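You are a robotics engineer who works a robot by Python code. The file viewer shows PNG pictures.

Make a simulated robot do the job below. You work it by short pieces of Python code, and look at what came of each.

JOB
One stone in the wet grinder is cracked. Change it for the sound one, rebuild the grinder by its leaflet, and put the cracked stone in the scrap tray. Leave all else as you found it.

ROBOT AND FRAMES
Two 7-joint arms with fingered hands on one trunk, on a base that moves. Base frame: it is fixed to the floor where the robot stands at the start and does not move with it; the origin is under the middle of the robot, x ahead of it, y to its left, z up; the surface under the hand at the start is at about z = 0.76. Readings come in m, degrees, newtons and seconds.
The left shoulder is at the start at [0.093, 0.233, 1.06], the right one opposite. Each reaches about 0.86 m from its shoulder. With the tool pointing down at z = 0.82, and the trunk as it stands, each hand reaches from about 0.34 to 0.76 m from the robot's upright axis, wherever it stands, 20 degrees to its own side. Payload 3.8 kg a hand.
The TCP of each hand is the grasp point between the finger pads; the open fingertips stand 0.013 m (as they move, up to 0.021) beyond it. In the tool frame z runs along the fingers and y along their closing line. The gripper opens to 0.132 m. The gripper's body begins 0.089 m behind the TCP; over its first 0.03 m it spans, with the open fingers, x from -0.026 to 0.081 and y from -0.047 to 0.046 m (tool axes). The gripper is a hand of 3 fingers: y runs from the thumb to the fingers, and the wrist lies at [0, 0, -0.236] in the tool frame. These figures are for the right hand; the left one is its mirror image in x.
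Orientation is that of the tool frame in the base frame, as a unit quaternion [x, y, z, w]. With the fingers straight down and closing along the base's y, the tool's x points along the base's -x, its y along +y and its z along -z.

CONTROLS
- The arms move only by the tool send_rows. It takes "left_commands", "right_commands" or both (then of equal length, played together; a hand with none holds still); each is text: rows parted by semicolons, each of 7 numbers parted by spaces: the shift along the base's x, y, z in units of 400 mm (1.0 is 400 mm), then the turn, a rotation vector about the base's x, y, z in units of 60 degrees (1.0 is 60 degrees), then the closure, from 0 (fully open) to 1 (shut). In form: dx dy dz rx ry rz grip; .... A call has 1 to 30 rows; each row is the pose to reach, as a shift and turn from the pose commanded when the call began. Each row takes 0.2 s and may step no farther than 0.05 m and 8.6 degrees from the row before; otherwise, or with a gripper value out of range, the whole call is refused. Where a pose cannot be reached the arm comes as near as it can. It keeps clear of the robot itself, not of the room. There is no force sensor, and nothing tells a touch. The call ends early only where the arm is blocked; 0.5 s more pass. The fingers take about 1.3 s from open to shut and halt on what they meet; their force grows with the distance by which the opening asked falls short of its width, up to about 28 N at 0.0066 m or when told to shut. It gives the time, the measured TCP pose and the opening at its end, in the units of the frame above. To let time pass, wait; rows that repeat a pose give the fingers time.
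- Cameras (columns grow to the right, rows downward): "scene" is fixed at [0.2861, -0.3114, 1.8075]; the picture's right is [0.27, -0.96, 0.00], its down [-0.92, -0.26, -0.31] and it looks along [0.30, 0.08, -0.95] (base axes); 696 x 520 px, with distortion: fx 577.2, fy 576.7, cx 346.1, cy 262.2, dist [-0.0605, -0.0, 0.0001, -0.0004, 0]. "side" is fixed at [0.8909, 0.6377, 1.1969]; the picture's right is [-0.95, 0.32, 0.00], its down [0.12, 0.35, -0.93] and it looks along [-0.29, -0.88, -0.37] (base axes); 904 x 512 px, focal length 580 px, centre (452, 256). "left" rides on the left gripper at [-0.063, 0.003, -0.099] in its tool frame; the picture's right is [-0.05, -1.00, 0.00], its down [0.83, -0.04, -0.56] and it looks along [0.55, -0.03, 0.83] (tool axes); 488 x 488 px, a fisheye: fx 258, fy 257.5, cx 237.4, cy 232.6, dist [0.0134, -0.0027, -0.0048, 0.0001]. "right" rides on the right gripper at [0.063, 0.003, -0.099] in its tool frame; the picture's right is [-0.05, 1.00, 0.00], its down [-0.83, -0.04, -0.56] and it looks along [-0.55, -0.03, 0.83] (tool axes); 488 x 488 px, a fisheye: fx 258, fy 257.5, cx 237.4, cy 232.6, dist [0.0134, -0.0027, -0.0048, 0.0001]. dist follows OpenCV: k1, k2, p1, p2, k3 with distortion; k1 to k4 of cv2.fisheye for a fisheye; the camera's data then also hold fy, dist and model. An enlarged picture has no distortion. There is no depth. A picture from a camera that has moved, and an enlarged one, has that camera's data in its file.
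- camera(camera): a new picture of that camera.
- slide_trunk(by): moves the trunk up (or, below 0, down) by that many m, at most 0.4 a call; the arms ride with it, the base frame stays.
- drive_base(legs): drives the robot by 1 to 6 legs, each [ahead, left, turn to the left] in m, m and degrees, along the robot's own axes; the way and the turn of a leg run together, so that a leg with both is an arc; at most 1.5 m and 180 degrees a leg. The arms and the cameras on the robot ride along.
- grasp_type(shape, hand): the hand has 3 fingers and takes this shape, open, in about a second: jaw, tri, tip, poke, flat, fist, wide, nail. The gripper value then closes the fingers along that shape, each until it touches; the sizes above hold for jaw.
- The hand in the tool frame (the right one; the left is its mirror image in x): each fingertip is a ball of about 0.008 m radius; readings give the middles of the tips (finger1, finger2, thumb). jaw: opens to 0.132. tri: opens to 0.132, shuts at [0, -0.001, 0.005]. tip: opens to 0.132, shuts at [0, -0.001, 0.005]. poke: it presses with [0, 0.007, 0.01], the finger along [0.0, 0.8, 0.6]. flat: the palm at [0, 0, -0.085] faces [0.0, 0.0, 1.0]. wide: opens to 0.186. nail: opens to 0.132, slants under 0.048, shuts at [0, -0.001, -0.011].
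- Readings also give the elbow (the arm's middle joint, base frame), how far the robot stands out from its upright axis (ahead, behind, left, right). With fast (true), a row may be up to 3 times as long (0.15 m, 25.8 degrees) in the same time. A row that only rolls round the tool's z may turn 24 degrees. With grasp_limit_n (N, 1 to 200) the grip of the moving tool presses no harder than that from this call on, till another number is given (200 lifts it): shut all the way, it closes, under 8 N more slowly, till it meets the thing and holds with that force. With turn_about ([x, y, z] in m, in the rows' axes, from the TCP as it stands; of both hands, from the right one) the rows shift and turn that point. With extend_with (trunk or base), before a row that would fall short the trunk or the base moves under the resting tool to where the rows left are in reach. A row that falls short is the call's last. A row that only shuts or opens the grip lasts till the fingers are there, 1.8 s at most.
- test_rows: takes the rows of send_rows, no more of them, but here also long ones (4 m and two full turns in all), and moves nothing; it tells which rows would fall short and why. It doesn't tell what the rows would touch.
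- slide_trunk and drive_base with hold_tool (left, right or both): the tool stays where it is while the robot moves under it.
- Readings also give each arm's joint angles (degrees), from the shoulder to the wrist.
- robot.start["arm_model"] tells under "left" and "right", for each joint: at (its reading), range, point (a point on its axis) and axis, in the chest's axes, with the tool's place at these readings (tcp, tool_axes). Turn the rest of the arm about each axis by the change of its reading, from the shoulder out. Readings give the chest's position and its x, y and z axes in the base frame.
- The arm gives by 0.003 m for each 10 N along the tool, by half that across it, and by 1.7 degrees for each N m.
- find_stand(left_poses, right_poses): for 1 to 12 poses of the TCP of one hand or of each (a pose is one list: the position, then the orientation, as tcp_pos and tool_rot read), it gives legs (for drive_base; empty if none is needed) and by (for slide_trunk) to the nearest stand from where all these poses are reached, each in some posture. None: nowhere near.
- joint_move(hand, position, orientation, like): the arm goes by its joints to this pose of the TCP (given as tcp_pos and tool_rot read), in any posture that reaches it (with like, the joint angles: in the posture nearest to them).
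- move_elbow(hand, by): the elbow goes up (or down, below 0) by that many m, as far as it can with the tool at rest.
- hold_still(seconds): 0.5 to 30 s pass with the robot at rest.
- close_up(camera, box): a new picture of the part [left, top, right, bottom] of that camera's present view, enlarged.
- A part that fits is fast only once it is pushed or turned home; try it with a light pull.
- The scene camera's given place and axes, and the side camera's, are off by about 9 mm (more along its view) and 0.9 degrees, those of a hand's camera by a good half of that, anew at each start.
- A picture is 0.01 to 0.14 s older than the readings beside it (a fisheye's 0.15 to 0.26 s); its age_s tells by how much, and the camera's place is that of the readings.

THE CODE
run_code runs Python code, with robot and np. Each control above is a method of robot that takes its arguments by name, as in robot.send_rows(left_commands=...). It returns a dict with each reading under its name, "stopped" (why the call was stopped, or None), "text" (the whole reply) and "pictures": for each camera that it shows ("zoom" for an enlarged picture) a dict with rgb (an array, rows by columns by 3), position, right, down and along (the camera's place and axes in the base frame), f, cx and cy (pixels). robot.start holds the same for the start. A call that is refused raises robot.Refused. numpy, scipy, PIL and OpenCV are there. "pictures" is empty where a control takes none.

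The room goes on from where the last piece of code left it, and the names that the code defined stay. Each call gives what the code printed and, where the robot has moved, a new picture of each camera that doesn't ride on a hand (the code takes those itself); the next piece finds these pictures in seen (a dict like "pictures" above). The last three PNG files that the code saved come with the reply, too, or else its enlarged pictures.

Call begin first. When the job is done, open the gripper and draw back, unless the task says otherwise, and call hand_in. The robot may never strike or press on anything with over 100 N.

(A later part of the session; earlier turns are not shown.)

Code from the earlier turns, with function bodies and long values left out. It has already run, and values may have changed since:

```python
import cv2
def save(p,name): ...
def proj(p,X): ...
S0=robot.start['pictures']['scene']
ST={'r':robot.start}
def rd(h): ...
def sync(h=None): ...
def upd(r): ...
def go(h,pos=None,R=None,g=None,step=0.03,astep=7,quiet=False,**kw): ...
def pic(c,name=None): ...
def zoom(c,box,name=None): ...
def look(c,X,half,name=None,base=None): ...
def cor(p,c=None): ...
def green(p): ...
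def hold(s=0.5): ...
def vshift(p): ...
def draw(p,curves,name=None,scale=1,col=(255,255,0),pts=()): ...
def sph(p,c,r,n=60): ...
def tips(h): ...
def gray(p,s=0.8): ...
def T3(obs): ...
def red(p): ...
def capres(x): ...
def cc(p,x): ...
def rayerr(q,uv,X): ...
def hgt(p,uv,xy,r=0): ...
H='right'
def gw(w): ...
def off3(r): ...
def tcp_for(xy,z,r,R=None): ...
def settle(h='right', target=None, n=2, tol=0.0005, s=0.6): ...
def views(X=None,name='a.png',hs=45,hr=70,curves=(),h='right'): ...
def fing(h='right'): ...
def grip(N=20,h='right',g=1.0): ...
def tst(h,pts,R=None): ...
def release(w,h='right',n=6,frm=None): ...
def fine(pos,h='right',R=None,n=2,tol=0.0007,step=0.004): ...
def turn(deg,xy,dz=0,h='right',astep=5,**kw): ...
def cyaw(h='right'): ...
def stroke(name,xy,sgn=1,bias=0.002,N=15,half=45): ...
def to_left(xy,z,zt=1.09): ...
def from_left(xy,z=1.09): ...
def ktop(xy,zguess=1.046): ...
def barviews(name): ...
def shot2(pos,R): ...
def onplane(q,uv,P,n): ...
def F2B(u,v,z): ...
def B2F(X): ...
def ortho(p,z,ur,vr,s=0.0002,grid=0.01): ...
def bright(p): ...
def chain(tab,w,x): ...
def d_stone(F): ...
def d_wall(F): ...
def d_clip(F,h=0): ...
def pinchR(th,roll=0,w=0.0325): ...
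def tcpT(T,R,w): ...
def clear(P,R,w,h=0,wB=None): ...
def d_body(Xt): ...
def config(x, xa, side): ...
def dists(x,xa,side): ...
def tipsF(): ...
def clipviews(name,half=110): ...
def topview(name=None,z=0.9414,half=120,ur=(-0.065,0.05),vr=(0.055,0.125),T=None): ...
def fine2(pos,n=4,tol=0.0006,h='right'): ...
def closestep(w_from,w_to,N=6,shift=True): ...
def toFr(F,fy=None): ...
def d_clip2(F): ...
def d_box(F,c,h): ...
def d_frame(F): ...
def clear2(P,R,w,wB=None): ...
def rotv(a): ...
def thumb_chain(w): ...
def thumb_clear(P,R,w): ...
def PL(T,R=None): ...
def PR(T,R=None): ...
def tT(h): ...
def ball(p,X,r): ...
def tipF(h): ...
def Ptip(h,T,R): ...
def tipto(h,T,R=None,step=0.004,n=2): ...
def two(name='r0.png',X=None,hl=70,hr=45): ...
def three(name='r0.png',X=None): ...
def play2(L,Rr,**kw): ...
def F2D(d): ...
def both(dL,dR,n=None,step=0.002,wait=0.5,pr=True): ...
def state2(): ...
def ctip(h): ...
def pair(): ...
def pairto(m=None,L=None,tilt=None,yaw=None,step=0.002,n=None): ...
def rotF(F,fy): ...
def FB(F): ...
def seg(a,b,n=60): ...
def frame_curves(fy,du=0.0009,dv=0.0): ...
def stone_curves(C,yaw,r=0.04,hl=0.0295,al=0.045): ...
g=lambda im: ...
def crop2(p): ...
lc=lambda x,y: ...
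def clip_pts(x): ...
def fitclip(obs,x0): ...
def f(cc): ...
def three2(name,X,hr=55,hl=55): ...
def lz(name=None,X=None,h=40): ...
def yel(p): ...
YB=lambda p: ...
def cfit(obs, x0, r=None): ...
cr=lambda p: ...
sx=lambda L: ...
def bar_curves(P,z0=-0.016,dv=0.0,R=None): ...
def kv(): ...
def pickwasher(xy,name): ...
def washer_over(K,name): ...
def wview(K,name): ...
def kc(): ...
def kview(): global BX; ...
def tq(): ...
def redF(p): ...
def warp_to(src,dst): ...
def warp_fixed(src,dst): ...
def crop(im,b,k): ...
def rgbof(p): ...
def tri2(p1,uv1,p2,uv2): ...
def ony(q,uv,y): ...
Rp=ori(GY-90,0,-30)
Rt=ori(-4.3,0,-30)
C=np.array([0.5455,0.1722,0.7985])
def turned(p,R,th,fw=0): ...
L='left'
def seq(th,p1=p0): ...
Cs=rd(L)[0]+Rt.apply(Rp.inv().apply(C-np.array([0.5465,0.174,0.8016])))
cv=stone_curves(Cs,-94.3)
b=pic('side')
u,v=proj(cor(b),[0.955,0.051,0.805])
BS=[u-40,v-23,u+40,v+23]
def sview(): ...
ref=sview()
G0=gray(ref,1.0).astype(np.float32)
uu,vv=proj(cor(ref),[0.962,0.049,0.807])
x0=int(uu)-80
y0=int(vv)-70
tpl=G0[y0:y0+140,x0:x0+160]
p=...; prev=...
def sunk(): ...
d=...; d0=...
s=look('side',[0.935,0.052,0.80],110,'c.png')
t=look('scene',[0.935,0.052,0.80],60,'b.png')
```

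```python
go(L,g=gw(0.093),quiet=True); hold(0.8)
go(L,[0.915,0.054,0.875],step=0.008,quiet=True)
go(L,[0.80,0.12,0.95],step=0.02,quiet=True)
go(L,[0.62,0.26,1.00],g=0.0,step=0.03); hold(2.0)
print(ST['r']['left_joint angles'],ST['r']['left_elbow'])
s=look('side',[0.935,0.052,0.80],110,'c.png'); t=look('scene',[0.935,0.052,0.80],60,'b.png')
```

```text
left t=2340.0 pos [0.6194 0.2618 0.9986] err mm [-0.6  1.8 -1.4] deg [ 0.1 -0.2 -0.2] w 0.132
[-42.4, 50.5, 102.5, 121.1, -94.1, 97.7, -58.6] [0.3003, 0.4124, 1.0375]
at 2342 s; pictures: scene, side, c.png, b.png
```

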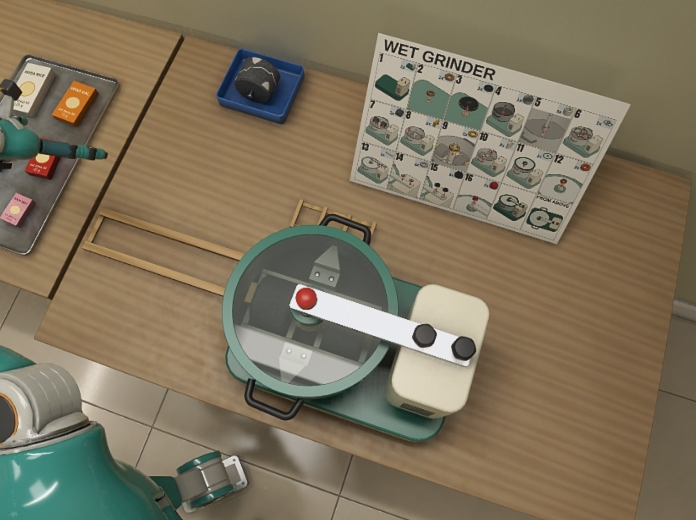

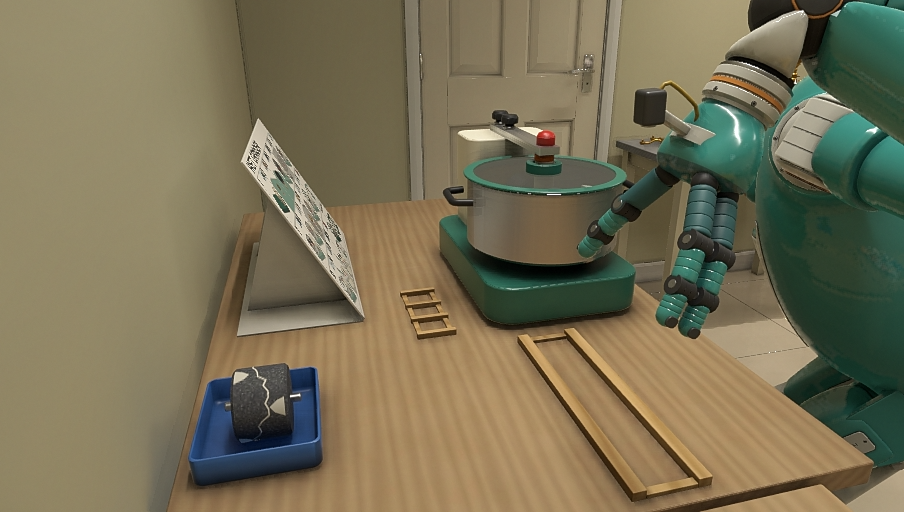

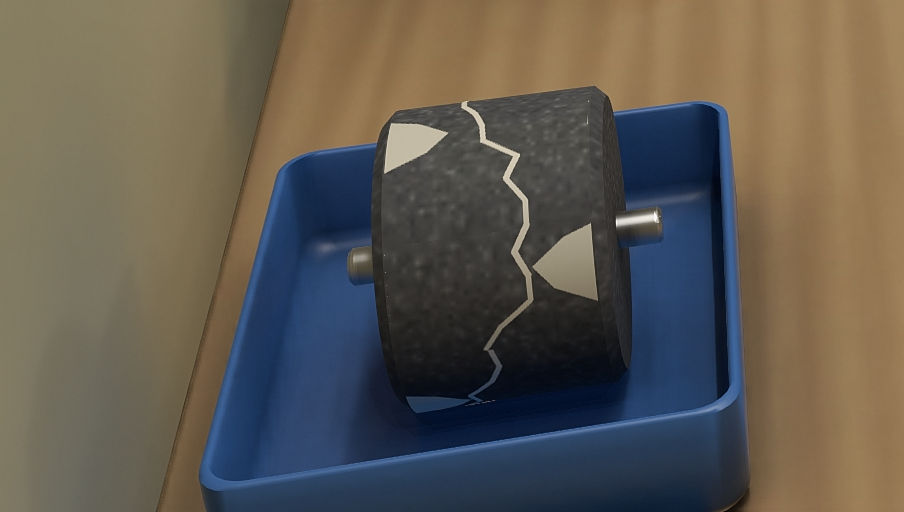

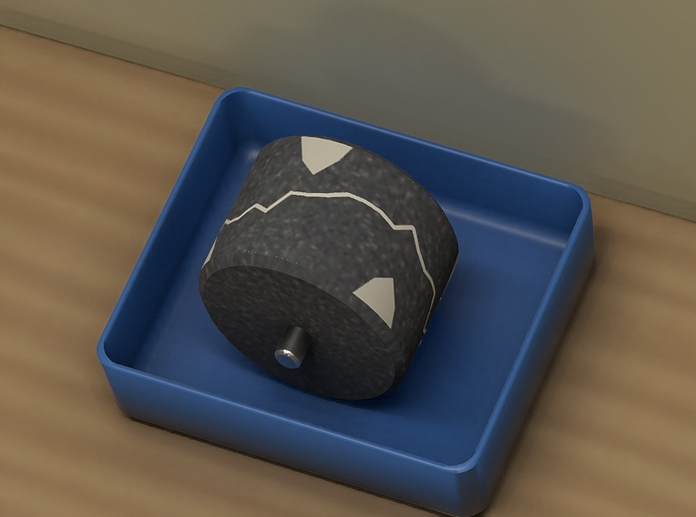

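```python
go(L,[0.56,0.26,1.03],quiet=True)
r=upd(robot.drive_base(legs=[[0,0,50]])); print(r['stopped'],r['robot x, y, heading'],r['left_tcp_pos'],r['right_tcp_pos'])
sync(L); sync(H); hold(3.0)
sd=pic('side'); sc=pic('scene')
def dif(a,b):
    a=cv2.GaussianBlur(a.astype(np.float32),(0,0),1); b=cv2.GaussianBlur(b.astype(np.float32),(0,0),1); b*=np.median(a/(b+1e-3))
    return np.clip(np.abs(a-b).max(2)*4,0,255).astype(np.uint8)[...,None].repeat(3,2)
save(np.hstack([rgbof(S0),dif(rgbof(S0),sc['rgb'])]),'a.png')
zoom('scene',[345,25,635,245],'b.png')
zoom('scene',[215,205,500,420],'c.png')
```

```text
None [0.0009, -0.001, -3.3] [0.1551, 0.5994, 1.0315] [0.2208, -0.534, 1.042]
at 2349 s; pictures: scene, side, a.png, b.png, c.png
```

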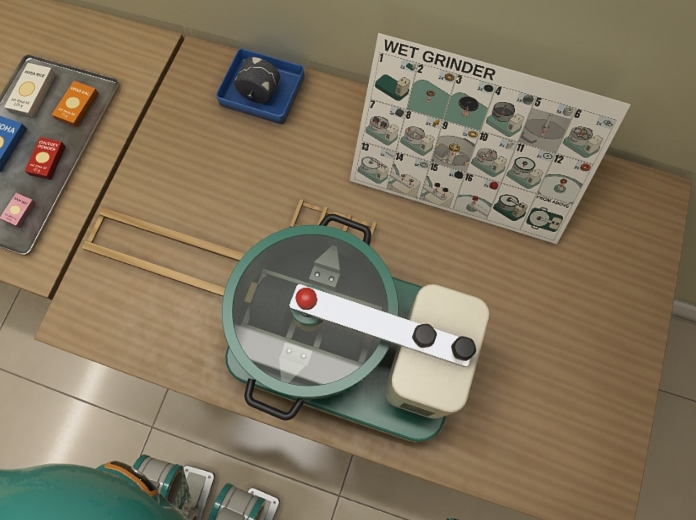

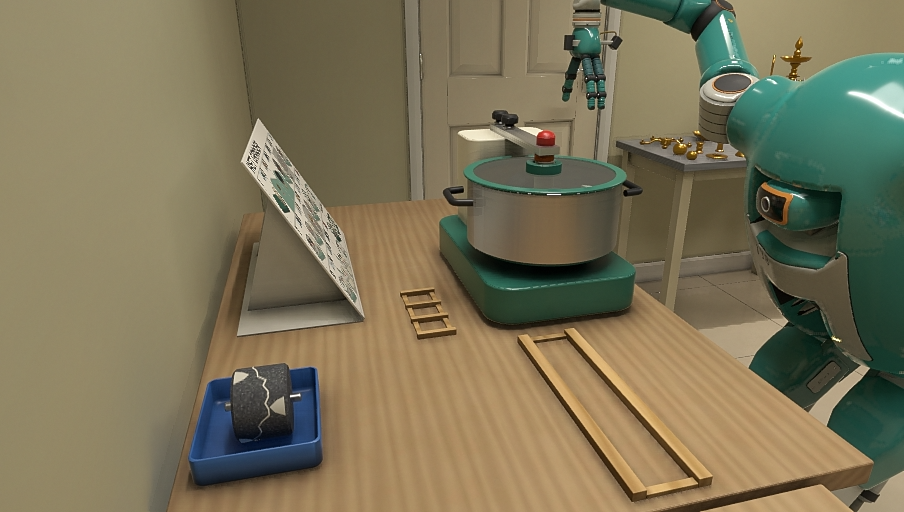

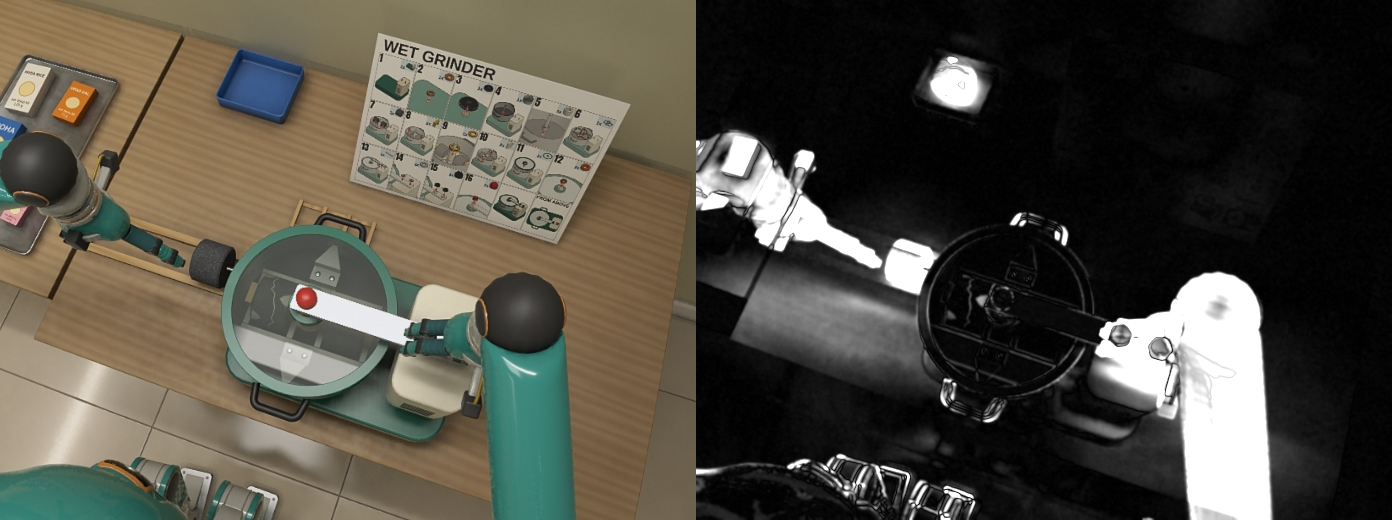

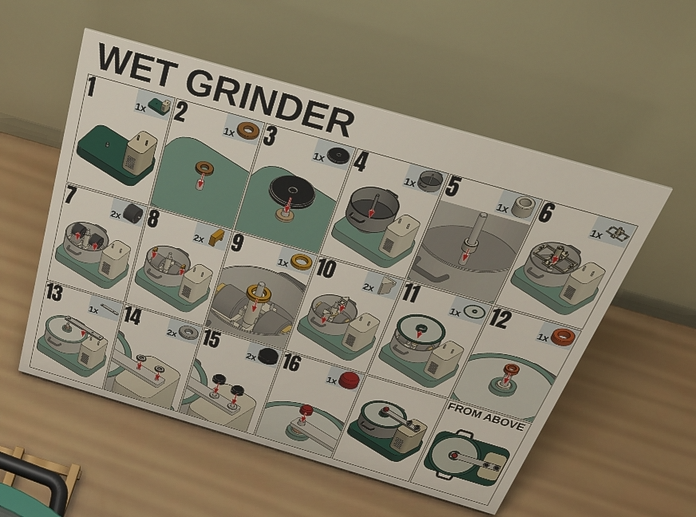

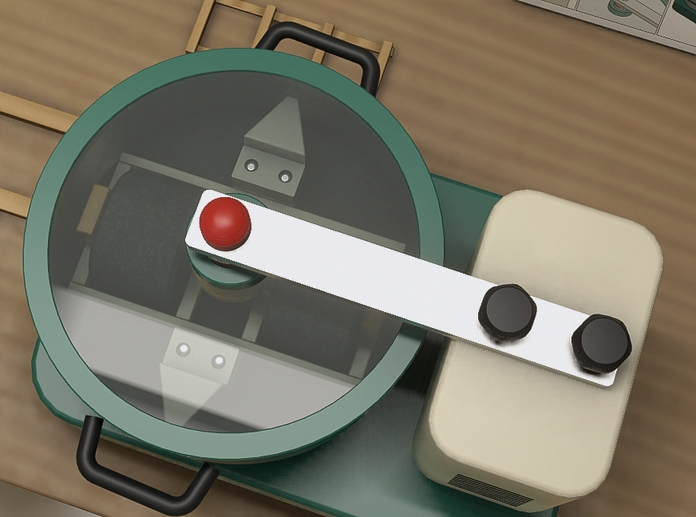

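Request:
hand_in()

```text
Handed in.
```

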